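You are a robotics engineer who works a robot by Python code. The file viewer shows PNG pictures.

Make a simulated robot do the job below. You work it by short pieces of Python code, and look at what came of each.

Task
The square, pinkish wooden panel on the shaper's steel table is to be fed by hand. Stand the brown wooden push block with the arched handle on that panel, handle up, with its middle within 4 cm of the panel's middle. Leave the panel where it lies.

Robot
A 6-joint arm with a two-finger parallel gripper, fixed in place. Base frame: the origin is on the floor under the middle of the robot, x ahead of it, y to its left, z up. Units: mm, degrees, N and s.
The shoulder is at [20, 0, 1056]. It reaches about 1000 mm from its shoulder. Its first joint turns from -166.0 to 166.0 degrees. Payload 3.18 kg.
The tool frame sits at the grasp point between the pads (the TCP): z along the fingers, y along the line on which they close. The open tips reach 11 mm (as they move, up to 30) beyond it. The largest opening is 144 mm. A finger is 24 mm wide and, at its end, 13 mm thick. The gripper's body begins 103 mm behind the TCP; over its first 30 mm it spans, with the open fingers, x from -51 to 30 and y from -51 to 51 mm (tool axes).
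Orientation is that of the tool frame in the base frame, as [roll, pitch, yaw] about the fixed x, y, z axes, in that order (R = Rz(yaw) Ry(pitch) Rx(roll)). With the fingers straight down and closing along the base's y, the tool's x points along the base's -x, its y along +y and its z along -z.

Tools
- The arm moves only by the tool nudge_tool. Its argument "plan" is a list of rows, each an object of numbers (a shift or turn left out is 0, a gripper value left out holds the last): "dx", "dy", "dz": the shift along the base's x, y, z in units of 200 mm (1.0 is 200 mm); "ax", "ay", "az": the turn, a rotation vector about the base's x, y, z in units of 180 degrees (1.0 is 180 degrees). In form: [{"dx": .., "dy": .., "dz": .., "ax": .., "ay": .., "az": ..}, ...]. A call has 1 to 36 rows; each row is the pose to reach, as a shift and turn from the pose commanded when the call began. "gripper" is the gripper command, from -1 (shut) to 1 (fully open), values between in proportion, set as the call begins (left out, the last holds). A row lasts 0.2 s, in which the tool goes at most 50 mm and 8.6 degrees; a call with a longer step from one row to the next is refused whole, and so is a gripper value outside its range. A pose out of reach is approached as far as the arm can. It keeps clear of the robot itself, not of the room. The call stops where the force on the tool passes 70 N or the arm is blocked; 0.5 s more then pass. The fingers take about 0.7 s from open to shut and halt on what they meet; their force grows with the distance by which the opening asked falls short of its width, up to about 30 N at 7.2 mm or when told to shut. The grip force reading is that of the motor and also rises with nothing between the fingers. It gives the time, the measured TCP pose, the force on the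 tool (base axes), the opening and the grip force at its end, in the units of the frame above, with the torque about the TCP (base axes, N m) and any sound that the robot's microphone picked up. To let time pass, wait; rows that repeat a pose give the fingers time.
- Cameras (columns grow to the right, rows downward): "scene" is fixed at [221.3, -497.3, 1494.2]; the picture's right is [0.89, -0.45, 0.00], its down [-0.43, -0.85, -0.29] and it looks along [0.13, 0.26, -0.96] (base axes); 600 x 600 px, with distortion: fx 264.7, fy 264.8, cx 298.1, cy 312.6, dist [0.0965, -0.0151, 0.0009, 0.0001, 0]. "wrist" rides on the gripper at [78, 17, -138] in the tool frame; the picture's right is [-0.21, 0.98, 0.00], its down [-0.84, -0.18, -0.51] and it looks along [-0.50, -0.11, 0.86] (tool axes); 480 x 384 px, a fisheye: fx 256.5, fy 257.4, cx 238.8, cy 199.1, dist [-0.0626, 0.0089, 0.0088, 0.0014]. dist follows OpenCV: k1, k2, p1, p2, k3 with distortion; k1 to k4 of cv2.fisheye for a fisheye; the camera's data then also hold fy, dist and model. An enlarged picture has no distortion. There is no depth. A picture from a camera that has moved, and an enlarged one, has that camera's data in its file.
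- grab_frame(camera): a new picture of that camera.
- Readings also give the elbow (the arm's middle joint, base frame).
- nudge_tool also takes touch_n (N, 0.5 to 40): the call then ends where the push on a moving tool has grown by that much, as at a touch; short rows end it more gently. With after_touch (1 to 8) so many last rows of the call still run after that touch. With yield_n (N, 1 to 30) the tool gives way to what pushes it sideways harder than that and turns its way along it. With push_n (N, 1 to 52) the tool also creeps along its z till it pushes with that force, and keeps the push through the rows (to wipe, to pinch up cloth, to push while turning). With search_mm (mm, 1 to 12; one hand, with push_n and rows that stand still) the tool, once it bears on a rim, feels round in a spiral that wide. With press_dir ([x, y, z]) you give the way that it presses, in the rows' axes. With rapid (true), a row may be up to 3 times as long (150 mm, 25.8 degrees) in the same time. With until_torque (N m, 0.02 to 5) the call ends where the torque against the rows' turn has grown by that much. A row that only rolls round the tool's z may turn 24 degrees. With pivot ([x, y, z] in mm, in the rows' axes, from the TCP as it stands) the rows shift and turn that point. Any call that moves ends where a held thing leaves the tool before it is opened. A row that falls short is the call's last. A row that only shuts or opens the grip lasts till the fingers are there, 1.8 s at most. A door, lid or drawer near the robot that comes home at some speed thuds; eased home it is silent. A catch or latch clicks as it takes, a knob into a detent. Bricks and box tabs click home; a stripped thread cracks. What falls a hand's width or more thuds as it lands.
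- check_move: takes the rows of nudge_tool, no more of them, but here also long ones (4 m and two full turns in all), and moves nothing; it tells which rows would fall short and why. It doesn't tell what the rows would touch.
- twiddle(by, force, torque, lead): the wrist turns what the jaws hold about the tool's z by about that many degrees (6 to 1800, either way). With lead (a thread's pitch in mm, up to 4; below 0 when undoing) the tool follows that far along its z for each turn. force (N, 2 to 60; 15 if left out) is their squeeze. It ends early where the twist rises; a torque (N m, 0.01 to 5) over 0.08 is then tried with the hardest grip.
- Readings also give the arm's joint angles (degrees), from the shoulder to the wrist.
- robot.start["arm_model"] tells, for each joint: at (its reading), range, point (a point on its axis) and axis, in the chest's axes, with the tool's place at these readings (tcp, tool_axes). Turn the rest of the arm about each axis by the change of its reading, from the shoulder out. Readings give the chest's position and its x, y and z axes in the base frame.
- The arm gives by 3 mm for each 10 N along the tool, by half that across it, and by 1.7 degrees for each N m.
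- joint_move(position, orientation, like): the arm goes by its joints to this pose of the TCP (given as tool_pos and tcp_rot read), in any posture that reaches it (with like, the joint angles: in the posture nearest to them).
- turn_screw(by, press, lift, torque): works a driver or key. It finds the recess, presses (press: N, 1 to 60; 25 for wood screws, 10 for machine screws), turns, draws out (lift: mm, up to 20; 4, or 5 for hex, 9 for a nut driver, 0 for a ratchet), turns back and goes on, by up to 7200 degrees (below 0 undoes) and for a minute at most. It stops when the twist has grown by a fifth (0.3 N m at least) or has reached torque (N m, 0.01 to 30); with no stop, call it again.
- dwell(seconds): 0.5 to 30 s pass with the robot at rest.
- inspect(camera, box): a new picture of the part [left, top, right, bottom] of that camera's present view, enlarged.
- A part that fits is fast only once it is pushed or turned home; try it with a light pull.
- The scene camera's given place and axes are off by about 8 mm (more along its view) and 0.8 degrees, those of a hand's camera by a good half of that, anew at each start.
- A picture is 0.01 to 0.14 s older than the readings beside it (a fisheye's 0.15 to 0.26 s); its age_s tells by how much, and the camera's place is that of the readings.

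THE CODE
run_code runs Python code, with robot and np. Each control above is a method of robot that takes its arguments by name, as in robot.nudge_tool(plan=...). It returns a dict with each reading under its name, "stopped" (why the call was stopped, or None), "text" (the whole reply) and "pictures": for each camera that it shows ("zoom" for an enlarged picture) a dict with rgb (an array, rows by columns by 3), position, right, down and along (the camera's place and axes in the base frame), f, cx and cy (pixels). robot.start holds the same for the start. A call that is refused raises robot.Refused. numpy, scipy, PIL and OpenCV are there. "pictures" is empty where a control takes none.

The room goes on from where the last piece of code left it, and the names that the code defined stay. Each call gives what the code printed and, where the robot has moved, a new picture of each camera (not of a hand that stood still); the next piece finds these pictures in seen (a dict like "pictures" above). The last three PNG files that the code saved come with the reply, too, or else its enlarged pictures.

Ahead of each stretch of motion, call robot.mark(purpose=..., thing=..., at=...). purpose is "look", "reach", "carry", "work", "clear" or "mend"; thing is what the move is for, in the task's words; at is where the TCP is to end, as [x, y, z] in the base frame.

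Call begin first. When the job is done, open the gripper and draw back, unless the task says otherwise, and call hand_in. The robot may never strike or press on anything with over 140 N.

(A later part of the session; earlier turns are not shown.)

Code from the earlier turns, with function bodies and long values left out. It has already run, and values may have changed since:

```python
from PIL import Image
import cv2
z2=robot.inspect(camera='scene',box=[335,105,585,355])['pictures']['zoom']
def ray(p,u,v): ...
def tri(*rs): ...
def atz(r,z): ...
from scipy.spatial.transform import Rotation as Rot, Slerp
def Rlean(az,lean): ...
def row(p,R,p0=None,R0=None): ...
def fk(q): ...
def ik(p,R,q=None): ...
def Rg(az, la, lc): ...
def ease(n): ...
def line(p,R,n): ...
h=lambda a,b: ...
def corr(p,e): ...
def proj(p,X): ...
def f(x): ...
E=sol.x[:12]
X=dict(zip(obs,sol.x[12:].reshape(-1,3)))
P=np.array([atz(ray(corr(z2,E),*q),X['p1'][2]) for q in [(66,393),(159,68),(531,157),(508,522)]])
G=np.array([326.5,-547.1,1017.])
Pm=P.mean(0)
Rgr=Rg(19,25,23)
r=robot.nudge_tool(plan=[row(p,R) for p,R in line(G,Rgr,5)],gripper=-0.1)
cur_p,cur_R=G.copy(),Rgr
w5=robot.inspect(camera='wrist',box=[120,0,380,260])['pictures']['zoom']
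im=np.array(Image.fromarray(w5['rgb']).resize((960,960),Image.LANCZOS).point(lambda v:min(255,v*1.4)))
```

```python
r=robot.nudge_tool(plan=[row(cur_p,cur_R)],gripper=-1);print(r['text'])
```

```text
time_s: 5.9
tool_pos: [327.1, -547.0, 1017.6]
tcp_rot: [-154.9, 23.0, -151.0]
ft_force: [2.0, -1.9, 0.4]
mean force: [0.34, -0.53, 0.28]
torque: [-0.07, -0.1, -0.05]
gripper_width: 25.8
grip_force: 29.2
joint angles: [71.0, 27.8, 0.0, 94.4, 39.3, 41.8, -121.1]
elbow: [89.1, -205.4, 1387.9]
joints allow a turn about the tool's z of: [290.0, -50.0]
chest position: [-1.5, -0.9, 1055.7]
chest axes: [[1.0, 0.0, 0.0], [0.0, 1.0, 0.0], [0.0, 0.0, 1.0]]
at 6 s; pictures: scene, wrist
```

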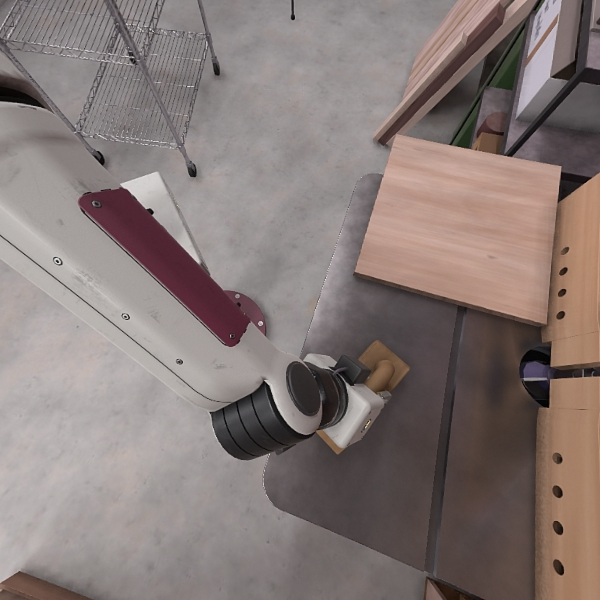

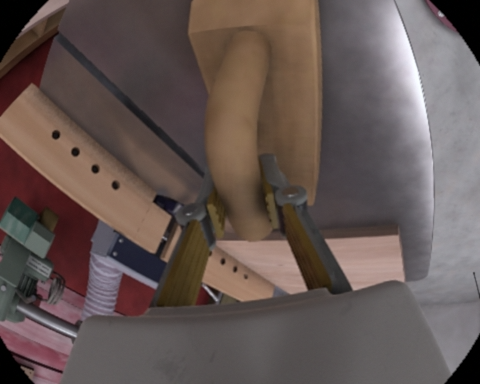

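```python
wG=seen['wrist']
T=np.array([Pm[0]+2,Pm[1]+.7,G[2]+18.4])
robot.mark(purpose='carry',thing='push block',at=T.round().tolist())
pts=[G+np.array(d) for d in [(0,0,6),(0,0,18),(4,2,35),(12,7,52),(22,13,62)]]
r=robot.nudge_tool(plan=[row(p,cur_R) for p in pts]);print(r['text'])
cur_p=pts[-1]
```

```text
time_s: 7.5
tool_pos: [350.2, -534.5, 1077.5]
tcp_rot: [-155.1, 23.0, -151.1]
ft_force: [0.0, -0.4, -3.8]
torque: [-0.04, -0.01, -0.02]
gripper_width: 25.8
grip_force: 29.6
joint angles: [68.2, 24.0, 0.0, 89.6, 33.3, 47.5, -110.9]
elbow: [92.4, -183.0, 1399.6]
joints allow a turn about the tool's z of: [280.0, -60.0]
chest position: [-1.5, -1.0, 1055.7]
chest axes: [[1.0, 0.0, 0.0], [0.0, 1.0, 0.0001], [0.0, -0.0001, 1.0]]
at 7 s; pictures: scene, wrist
```

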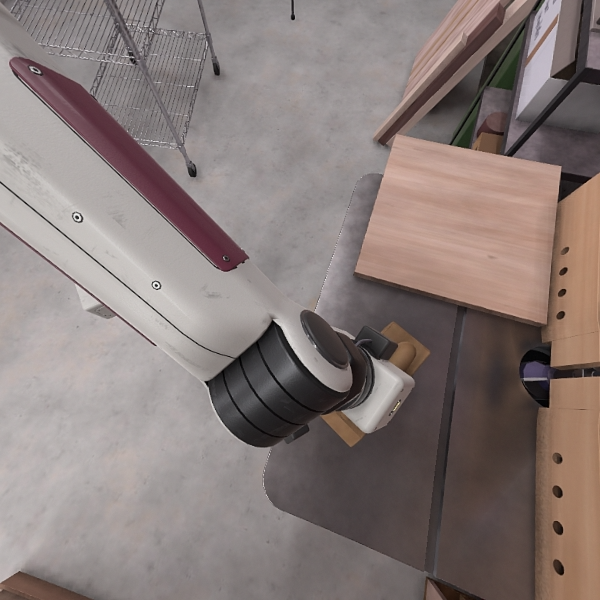

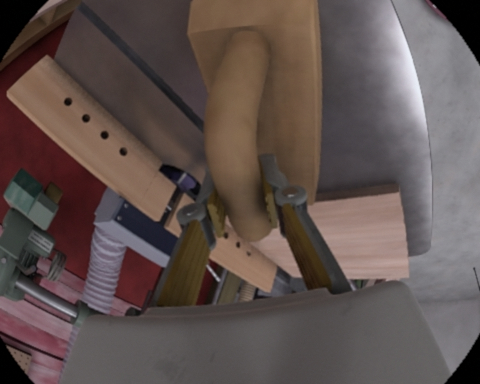

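```python
end=T+[0,0,12]
ts=ease(14);pts=[]
zs=[1079]*10+[1076,1069,1059,end[2]]
for t,z in zip(ts,zs):
    p=cur_p+(end-cur_p)*t;p[2]=z;pts.append(p)
plan=[row(p,cur_R) for p in pts]
c=robot.check_move(plan=plan);print(c['text'])
if 'fall short' not in c['text']:
    r=robot.nudge_tool(plan=plan);print(r['text']);cur_p=pts[-1]
    z4=robot.inspect(camera='scene',box=[335,105,585,355])['pictures']['zoom']
```

```text
every row is in reach
time_s: 9.2
tool_pos: [515.7, -440.4, 1080.3]
tcp_rot: [-155.1, 22.8, -150.9]
ft_force: [-0.1, 0.4, -0.2]
torque: [-0.02, 0.0, -0.01]
gripper_width: 0.1
grip_force: 24.0
joint angles: [47.1, 25.2, 0.0, 87.4, 22.4, 39.0, -84.9]
elbow: [158.8, -150.1, 1395.2]
joints allow a turn about the tool's z of: [250.0, -80.0]
chest position: [-1.5, -0.9, 1055.7]
chest axes: [[1.0, 0.0001, 0.0], [-0.0001, 1.0, 0.0], [0.0, 0.0, 1.0]]
stopped in row 7: the held thing left the tool; the commanded pose is now the measured one
at 9 s; pictures: scene, wrist, 034_zoom.png
```

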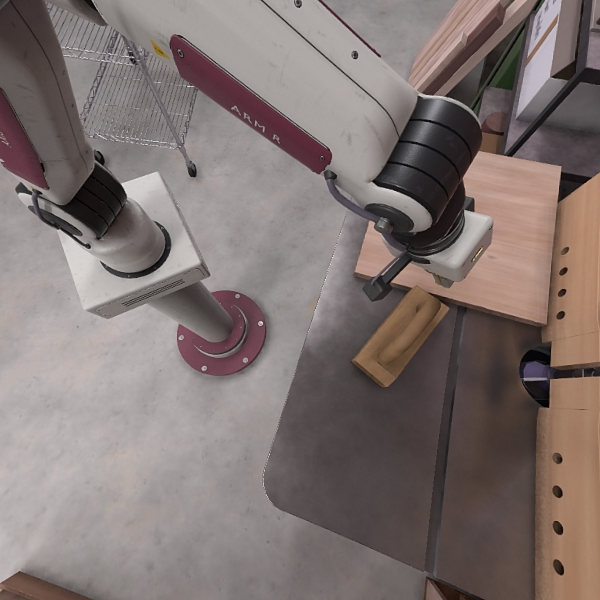

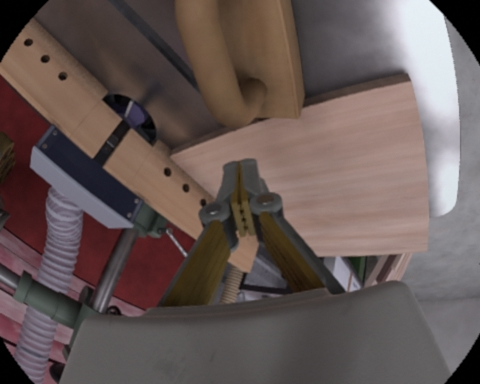

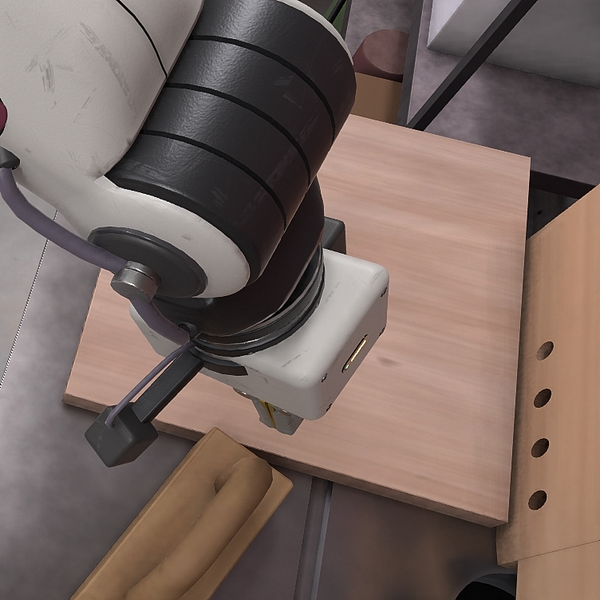

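```python
cur_p=np.array(r['tool_pos']);cur_R=Rot.from_euler('xyz',r['tcp_rot'],degrees=True)
wD=seen['wrist']
z5=robot.inspect(camera='scene',box=[335,272,465,402])['pictures']['zoom']
w6=robot.inspect(camera='wrist',box=[120,0,380,260])['pictures']['zoom']
def sv(a,name,k=2,g=1.4):
    Image.fromarray(a).resize((a.shape[1]*k,a.shape[0]*k),Image.LANCZOS).point(lambda v:min(255,v*g)).save(name)
sv(z5['rgb'],'z5.png');sv(w6['rgb'],'w6.png')
import glob;print(sorted(glob.glob('*.png')))
sv(np.hstack([wG['rgb'][110:300,150:340],wD['rgb'][110:300,150:340]]),'cmp.png',4,1.7)
```

```text
['w3.png', 'w4.png', 'w5.png', 'w6.png', 'z1.png', 'z5.png']
at 9 s; pictures: z5.png, w6.png, cmp.png
```

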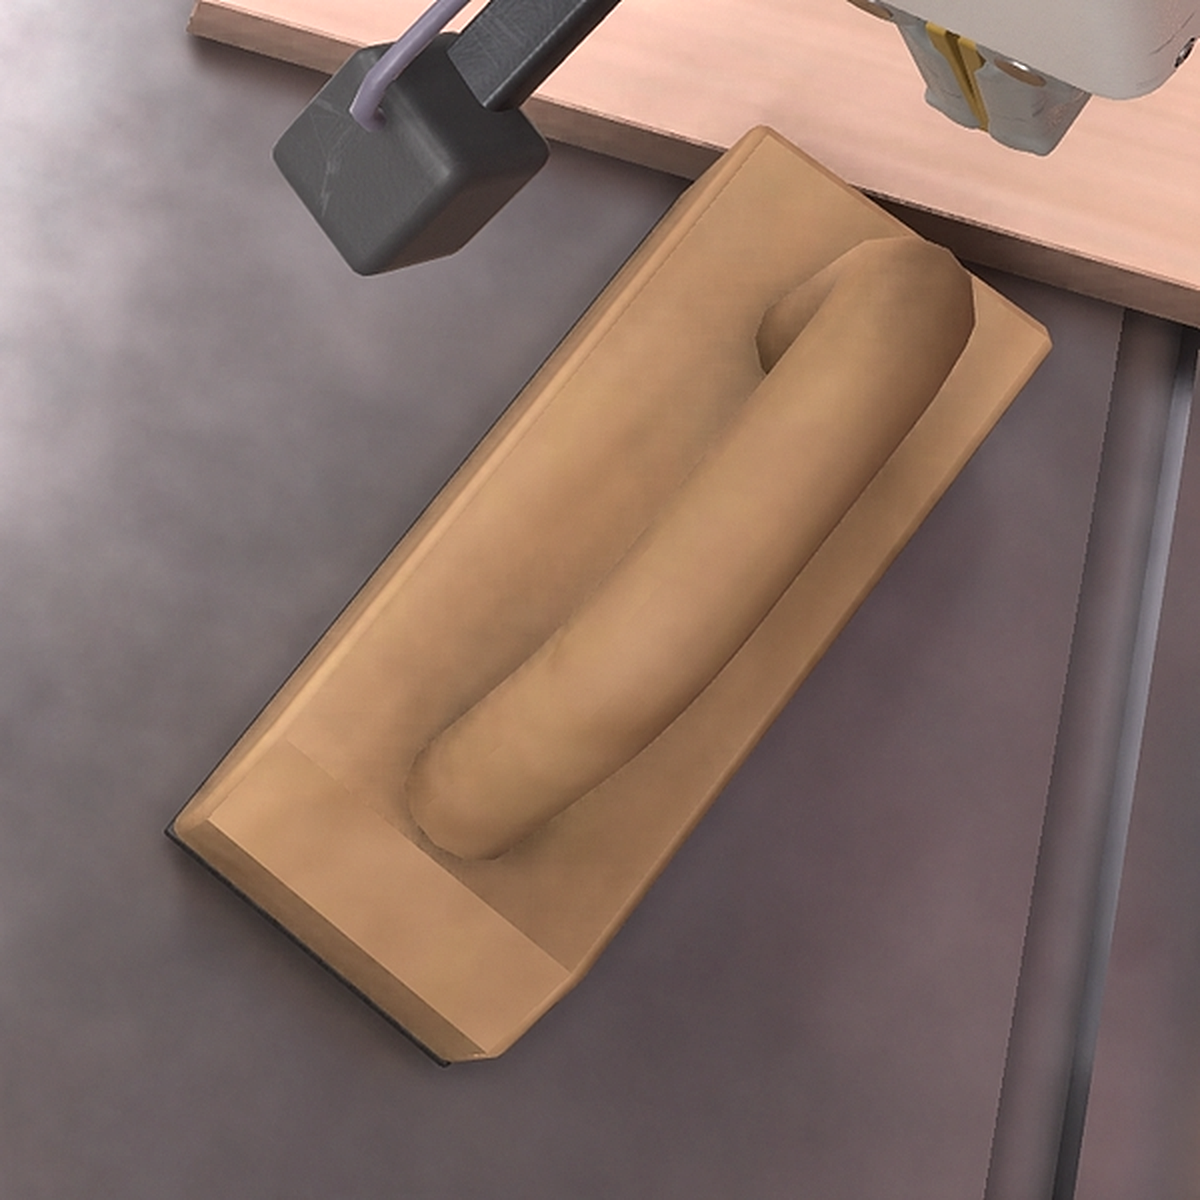

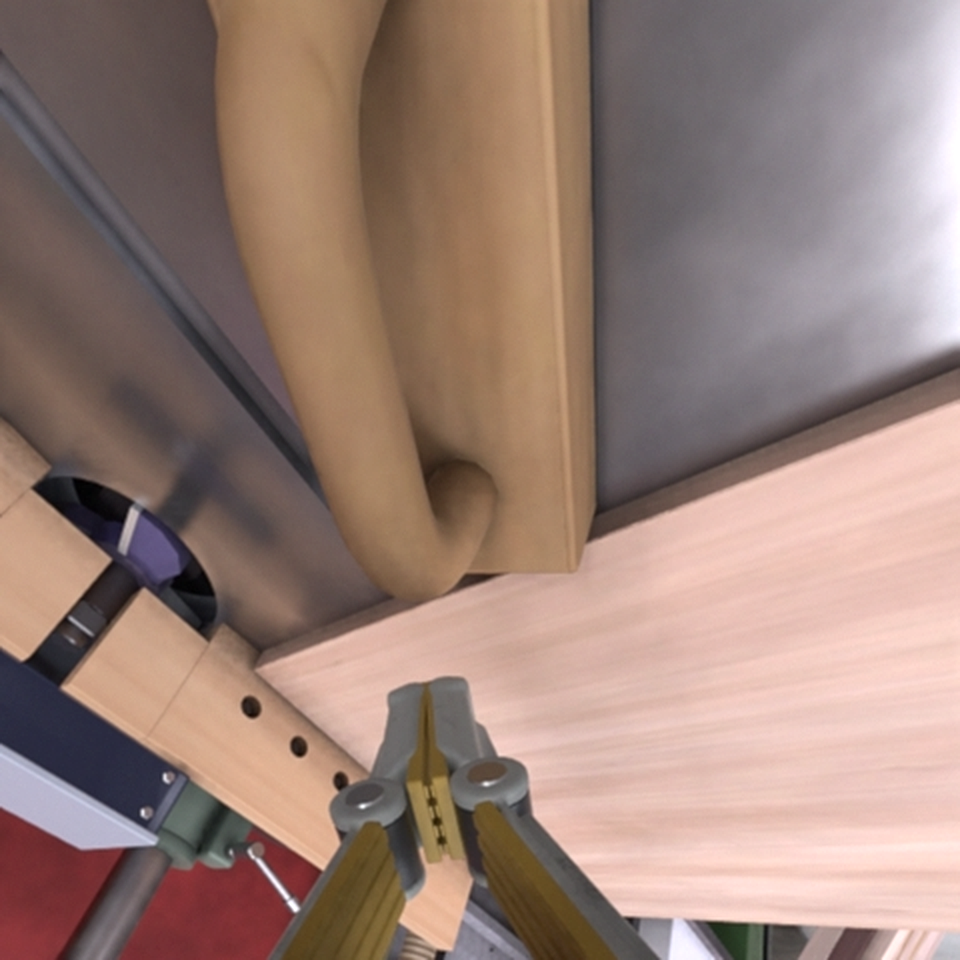

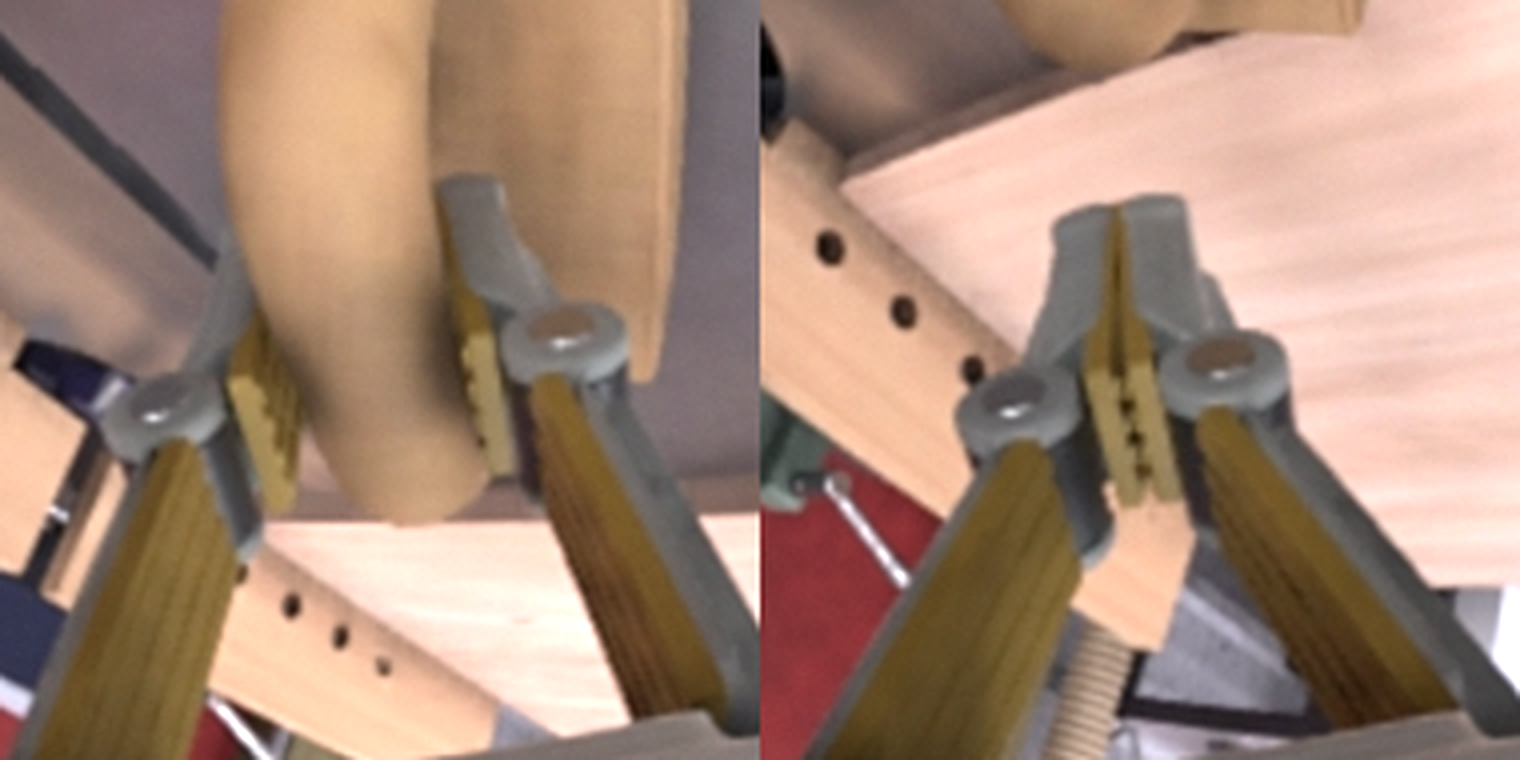

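```python
Z5=corr(z5,E)
new={'A':(208,820),'B':(487,1053),'C':(284,740),'D':(569,973),'E':(766,137)}
Y={k:atz(ray(Z5,*h(*v)),X[k][2]) for k,v in new.items()}
Y['E2']=atz(ray(Z5,*h(1036,331)),X['E'][2])
print({k:v.round(1).tolist() for k,v in Y.items()})
print('E tri',tri(ray(Z5,*h(766,137)),ray(corr(w6,E),*h(568,571))))
print('p2',atz(ray(corr(w6,E),*h(255,669)),918),X['p2'],'p1',atz(ray(Z5,*h(188,32)),900),X['p1b'])
u2=Y['E']-Y['C']+Y['E2']-Y['D'];u2[2]=0;u2/=np.linalg.norm(u2);n2=np.array([-u2[1],u2[0],0]);az2=np.degrees(np.arctan2(u2[1],u2[0]))
Bc2=(Y['A']+Y['B']+Y['E']+Y['E2'])/4+2*u2;print(az2,Bc2)
for a,b in [((222,190),(360,170)),((252,300),(375,270)),((288,400),(396,370)),((320,490),(420,460))]:
    o,d1=ray(corr(w6,E),*h(*a));_,d2=ray(corr(w6,E),*h(*b));d=(d1+d2);d/=np.linalg.norm(d)
    t=((Bc2-o)@n2)/(d@n2);Q=o+t*d;print(Q.round(1),'s',round((Q-Bc2)@u2,1),'dia',round(t*np.linalg.norm(d1-d2),1))
```

```text
{'A': [352.7, -490.0, 939.7], 'B': [381.6, -559.4, 936.8], 'C': [371.5, -482.9, 957.3], 'D': [399.6, -551.2, 956.4], 'E': [542.3, -413.5, 955.6], 'E2': [569.8, -479.9, 955.6]}
E tri (array([ 540.6, -411.9,  959.9]), [2.3, 2.3])
p2 [ 747.47865356 -590.08722413  918.        ] [ 745.69414589 -595.81369289  917.28794591] p1 [ 459.72662158 -313.2026837   900.        ] [ 459.63563879 -313.77269721  900.07446236]
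22.42521357054988 [ 463.44081002 -484.95116624  946.93551772]
[ 429.3 -499.1 1010.9] s -37.0 dia 28.5
[ 444.3 -492.8 1015.5] s -20.7 dia 28.1
[ 462.8 -485.2 1017.3] s -0.7 dia 27.7
[ 484.  -476.5 1018.2] s 22.2 dia 28.8
at 9 s; pictures: none, as the robot has not moved
```

```python
Rgr=Rg(az2,25,23);zt=Rgr.as_matrix()[:,2]
H2=np.array([*(Bc2+2*u2)[:2],1017.3]);G2=H2+7*zt
d=G2-cur_p;da=(d@u2)*u2;dc=d-da
sl=Slerp([0,1],Rot.concatenate([cur_R,Rgr]))
path=[(cur_p+a*da+c*dc,sl(a)) for a,c in [(.1,0),(.3,0),(.55,.02),(.78,.1),(.93,.3),(1,.6),(1,.87),(1,1)]]
robot.mark(purpose='mend',thing='push block',at=G2.round().tolist())
r=robot.nudge_tool(plan=[row(p,R) for p,R in path],gripper=-0.1);print(r['text'])
cur_p,cur_R=G2.copy(),Rgr
```

```text
time_s: 11.3
tool_pos: [468.5, -483.2, 1011.2]
tcp_rot: [-155.0, 23.0, -147.6]
ft_force: [0.0, 0.1, -0.5]
torque: [0.06, 0.0, 0.03]
gripper_width: 65.0
grip_force: 0.2
joint angles: [54.9, 30.1, 0.0, 91.8, 35.1, 35.5, -107.0]
elbow: [152.7, -191.9, 1377.4]
joints allow a turn about the tool's z of: [280.0, -60.0]
chest position: [-1.5, -0.9, 1055.7]
chest axes: [[1.0, 0.0, 0.0], [0.0, 1.0, 0.0], [0.0, 0.0, 1.0]]
at 11 s; pictures: scene, wrist
```

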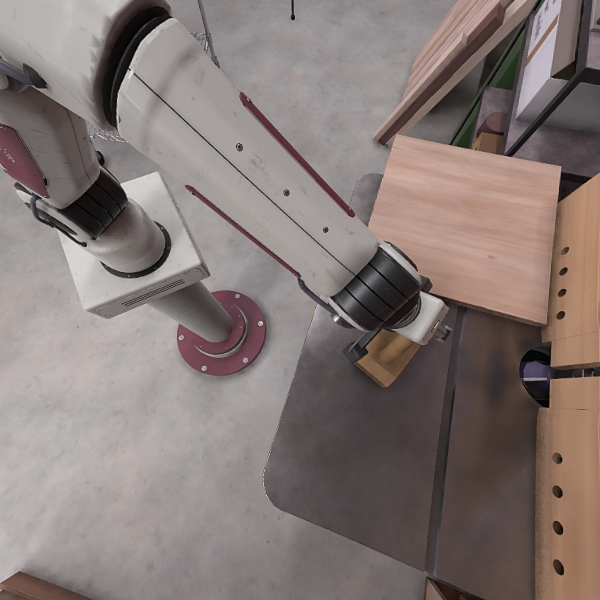

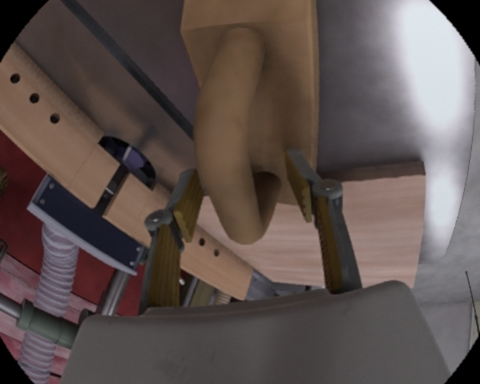

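```python
G2=G2-4.5*Rgr.as_matrix()[:,1]
r=robot.nudge_tool(plan=[row(G2,cur_R)]*2,gripper=-1);print(r['text']);cur_p=G2.copy()
```

```text
time_s: 12.4
tool_pos: [470.7, -488.0, 1012.5]
tcp_rot: [-154.9, 23.0, -147.7]
ft_force: [0.5, -1.1, -0.1]
torque: [0.05, -0.1, -0.18]
gripper_width: 25.6
grip_force: 14.4
joint angles: [55.0, 30.6, 0.0, 90.6, 34.5, 36.1, -106.3]
elbow: [154.1, -189.6, 1372.7]
joints allow a turn about the tool's z of: [280.0, -60.0]
chest position: [-1.5, -0.9, 1055.7]
chest axes: [[1.0, 0.0, 0.0], [0.0, 1.0, 0.0], [0.0, 0.0, 1.0]]
at 12 s; pictures: scene, wrist
```

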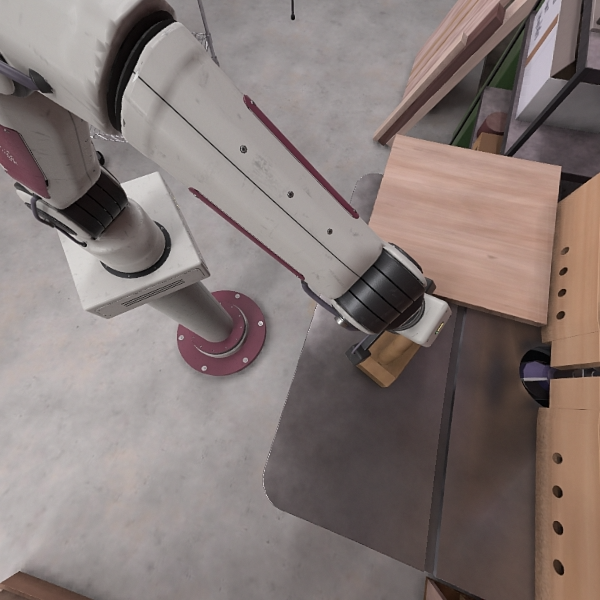

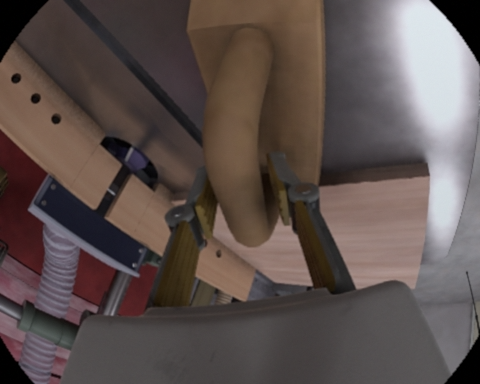

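```python
r=robot.dwell(seconds=0.5);print(r['text'])
wG=robot.grab_frame(camera='wrist')['pictures']['wrist']
T=np.array([*(Pm+(np.array(r['tool_pos'])-Bc2))[:2],G2[2]+18.4]);print(T)
if r['grip_force']>25:
    robot.mark(purpose='carry',thing='push block',at=T.round().tolist())
    pts=[G2+np.array(d) for d in [(0,0,5),(0,0,15),(0,0,28),(2,1,39),(7,4,45)]]
    r=robot.nudge_tool(plan=[row(p,cur_R) for p in pts]);print(r['text']);cur_p=pts[-1]
    sv(np.hstack([wG['rgb'][0:300,150:340],r['pictures']['wrist']['rgb'][0:300,150:340]]),'cmp.png',3,1.7)
```

```text
time_s: 12.9
tool_pos: [470.7, -488.0, 1012.4]
tcp_rot: [-154.9, 23.2, -147.9]
ft_force: [1.2, -1.3, 0.4]
mean force: [0.8, -1.08, 0.45]
torque: [0.0, -0.06, -0.16]
gripper_width: 25.6
grip_force: 30.1
joint angles: [55.0, 30.6, 0.0, 90.7, 34.7, 35.9, -106.2]
elbow: [156.4, -190.2, 1375.6]
chest position: [-1.5, -0.9, 1055.7]
chest axes: [[1.0, 0.0, 0.0], [0.0, 1.0, 0.0], [0.0, 0.0, 1.0]]
[ 755.39259772 -309.437713   1031.61846506]
time_s: 14.4
tool_pos: [476.8, -483.7, 1058.2]
tcp_rot: [-154.8, 23.0, -147.7]
ft_force: [-0.2, -0.5, -4.5]
torque: [-0.03, -0.03, -0.01]
gripper_width: 25.3
grip_force: 29.9
joint angles: [54.2, 28.1, 0.0, 86.5, 29.8, 41.2, -99.8]
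elbow: [146.8, -177.4, 1386.9]
joints allow a turn about the tool's z of: [270.0, -70.0]
chest position: [-1.5, -1.0, 1055.7]
chest axes: [[1.0, 0.0, 0.0], [0.0, 1.0, 0.0001], [0.0, -0.0001, 1.0]]
Traceback (most recent call last):
  File "code19", line 9, in <module>
    sv(np.hstack([wG['rgb'][0:300,150:340],r['pictures']['wrist']['rgb'][0:300,150:340]]),'cmp.png',3,1.7)
                                           ~~~~~~~~~~~~~^^^^^^^^^
KeyError: 'wrist'
at 14 s; pictures: scene, wrist
```

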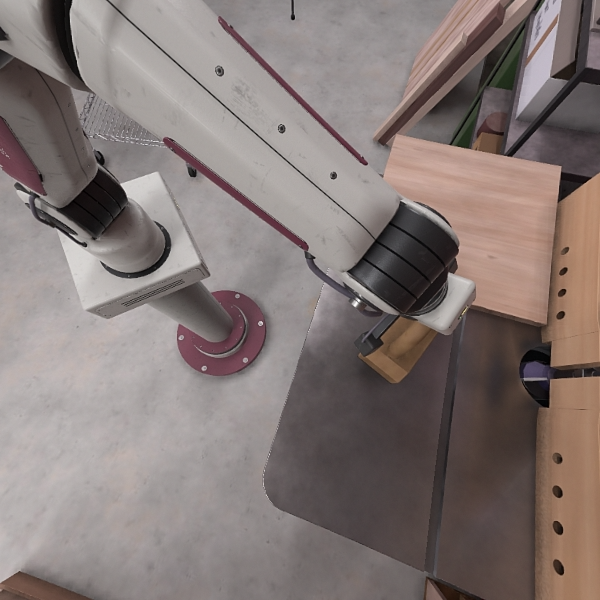

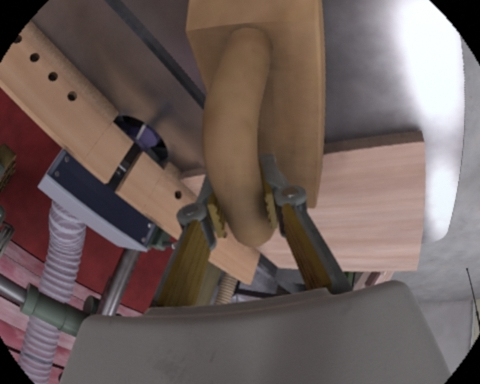

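```python
end=T+[0,0,10]
N=19;ts=ease(N);pts=[]
zs=[cur_p[2]]*(N-4)+list(cur_p[2]+(end[2]-cur_p[2])*np.array([.15,.4,.7,1]))
for t,z in zip(ts,zs):
    p=cur_p+(end-cur_p)*t;p[2]=z;pts.append(p)
plan=[row(p,cur_R) for p in pts]
c=robot.check_move(plan=plan);print(c['text'])
if 'fall short' not in c['text']:
    r=robot.nudge_tool(plan=plan);print(r['text']);cur_p=pts[-1]
    z4=robot.inspect(camera='scene',box=[335,105,585,355])['pictures']['zoom']
```

```text
every row is in reach
time_s: 18.9
tool_pos: [755.0, -307.9, 1041.2]
tcp_rot: [-154.7, 22.9, -147.3]
ft_force: [-0.2, 0.4, -4.6]
torque: [0.0, 0.0, 0.02]
gripper_width: 25.3
grip_force: 30.0
joint angles: [24.0, 46.9, 0.0, 55.6, 5.1, 44.3, -54.2]
elbow: [307.0, -127.7, 1297.0]
joints allow a turn about the tool's z of: [220.0, -120.0]
chest position: [-1.4, -0.9, 1055.7]
chest axes: [[1.0, 0.0, -0.0001], [0.0, 1.0, 0.0], [0.0001, 0.0, 1.0]]
at 19 s; pictures: scene, wrist, 048_zoom.png
```

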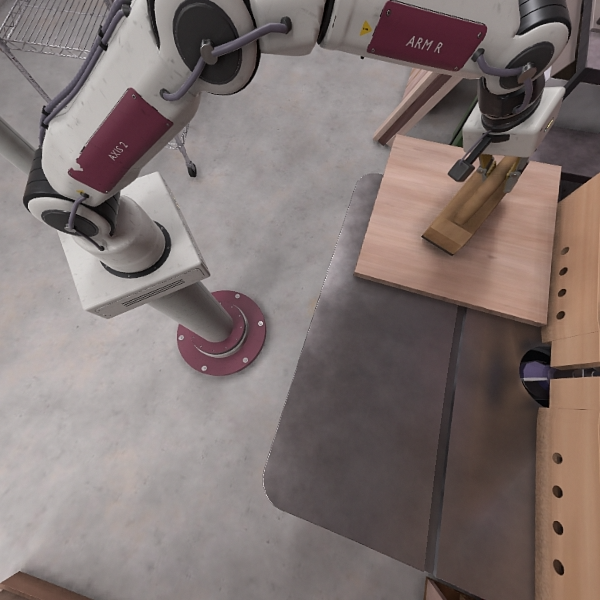

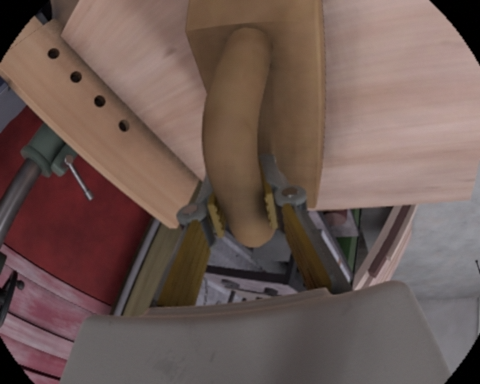

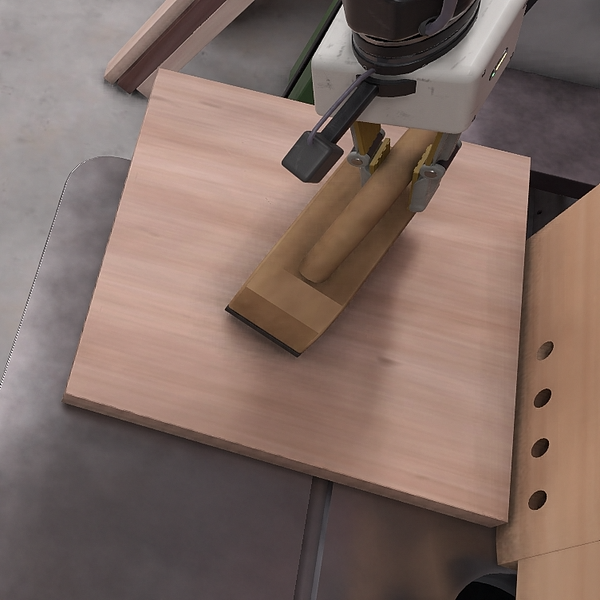

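```python
Z=corr(z4,E);print((atz(ray(Z,225,310),928)+atz(ray(Z,298,357),928))/2+104*u2,Pm)
r=robot.nudge_tool(plan=[row(cur_p-[0,0,d],cur_R) for d in (4,7,9,11,13,15,17)],touch_n=5);print(r['text'])
```

```text
[ 748.50054042 -306.16309325  928.        ] [ 748.13340774 -306.38887924  918.39788431]
time_s: 20.7
tool_pos: [754.9, -308.4, 1031.7]
tcp_rot: [-154.7, 23.2, -147.2]
ft_force: [-0.5, 0.7, -2.3]
torque: [0.07, -0.13, 0.0]
gripper_width: 25.3
grip_force: 29.8
joint angles: [24.1, 47.1, 0.0, 56.7, 5.5, 42.8, -54.5]
elbow: [309.5, -127.0, 1292.9]
joints allow a turn about the tool's z of: [220.0, -110.0]
chest position: [-1.5, -0.9, 1055.7]
chest axes: [[1.0, 0.0, 0.0], [0.0, 1.0, 0.0], [0.0, 0.0, 1.0]]
stopped in row 7: the force on the tool changed by as much as was asked; the commanded pose now lies on the row's line, as far along as the tool got
at 21 s; pictures: scene, wrist
```

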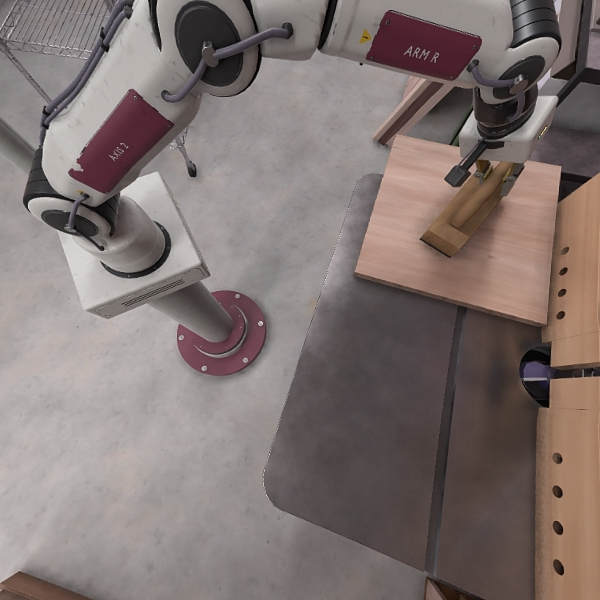

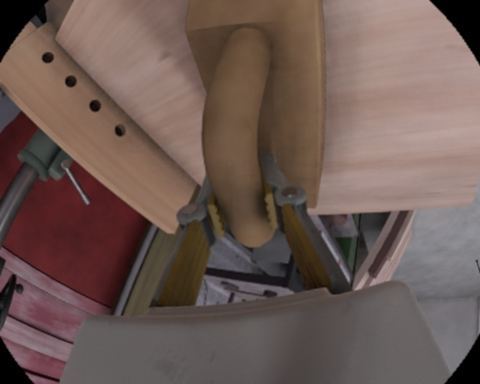

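```python
cur_p=np.array([cur_p[0],cur_p[1],r['tool_pos'][2]])
out=cur_p-140*zt-35*u2
robot.mark(purpose='clear',thing='push block',at=out.round().tolist())
r=robot.nudge_tool(plan=[row(cur_p,cur_R)],gripper=0.05);print(r['text'])
plan=[row(p,R) for p,R in line(out,cur_R,7)]
c=robot.check_move(plan=plan);print(c['text'])
if r['gripper_width']>60 and 'fall short' not in c['text']:
    r=robot.nudge_tool(plan=plan);print(r['text']);cur_p=out
z6=robot.inspect(camera='scene',box=[335,105,585,355])['pictures']['zoom']
```

```text
time_s: 21.7
tool_pos: [754.8, -307.6, 1030.4]
tcp_rot: [-154.8, 23.3, -147.1]
ft_force: [-0.1, -0.6, 0.3]
mean force: [-0.23, -0.17, -0.59]
torque: [0.0, 0.0, 0.02]
gripper_width: 75.5
grip_force: 0.1
joint angles: [24.0, 46.9, 0.0, 57.2, 5.6, 42.4, -54.5]
elbow: [308.5, -126.5, 1296.4]
joints allow a turn about the tool's z of: [220.0, -110.0]
chest position: [-1.5, -0.9, 1055.7]
chest axes: [[1.0, 0.0, 0.0], [0.0, 1.0, 0.0], [0.0, 0.0, 1.0]]
every row is in reach
time_s: 23.6
tool_pos: [649.6, -299.4, 1147.2]
tcp_rot: [-154.8, 22.7, -147.1]
ft_force: [0.5, 0.7, 0.0]
torque: [0.03, 0.0, 0.0]
gripper_width: 75.5
grip_force: 0.1
joint angles: [27.3, 27.1, 0.0, 72.8, 7.1, 47.3, -58.3]
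elbow: [207.9, -98.3, 1388.6]
joints allow a turn about the tool's z of: [230.0, -110.0]
chest position: [-1.5, -0.9, 1055.7]
chest axes: [[1.0, 0.0, 0.0], [0.0, 1.0, 0.0], [0.0, 0.0, 1.0]]
at 24 s; pictures: scene, wrist, 055_zoom.png
```

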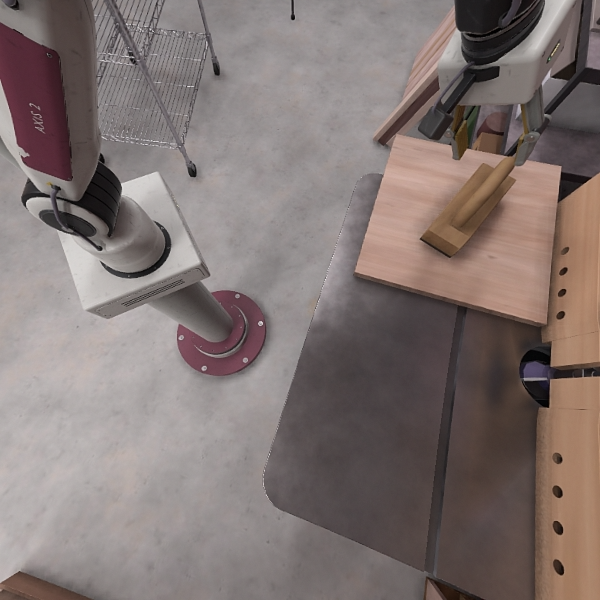

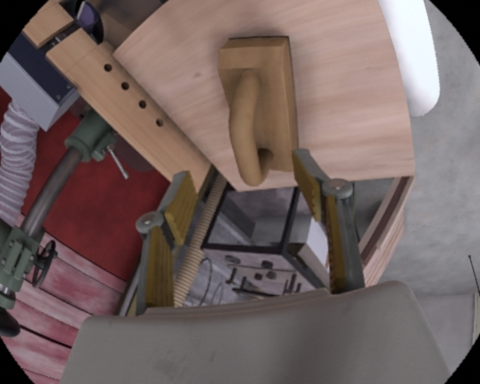

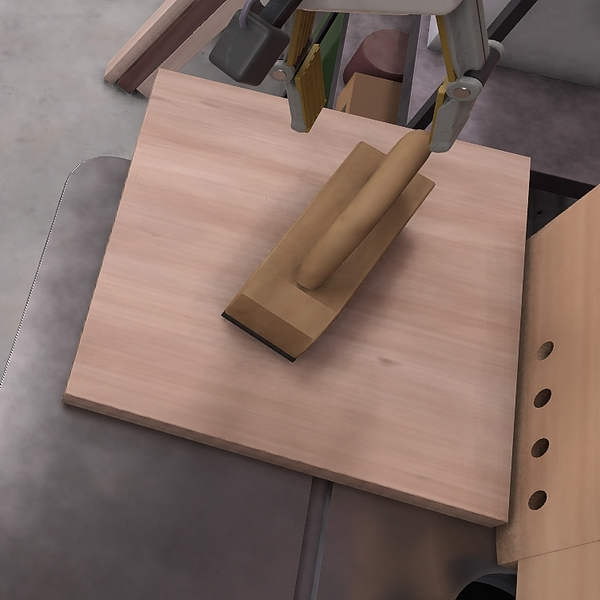

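```python
Z=corr(z6,E)
c=np.mean([atz(ray(Z,221,315),918.4),atz(ray(Z,294,362),918.4),atz(ray(Z,361,141),972),atz(ray(Z,435,183),972)],0)
pm=np.mean([atz(ray(Z,*q),918.4) for q in [(66,393),(159,68),(531,157),(508,522)]],0)
print(c,pm,np.linalg.norm((c-pm)[:2]))
for (x,y) in [(66,393),(159,68),(531,157),(508,522)]:
    m=cv2.matchTemplate(z6['rgb'][y-25:y+25,x-25:x+25],z2['rgb'][y-15:y+15,x-15:x+15],cv2.TM_CCOEFF_NORMED);print(np.array(cv2.minMaxLoc(m)[3])-10)
```

```text
[ 747.29562111 -305.10152566  945.2       ] [ 748.13143416 -306.38958901  918.4       ] 1.5354773332445935
[0 0]
[0 0]
[0 0]
[0 0]
at 24 s; pictures: none, as the robot has not moved
```

Request:
hand_in()

```text
Handed in.
```

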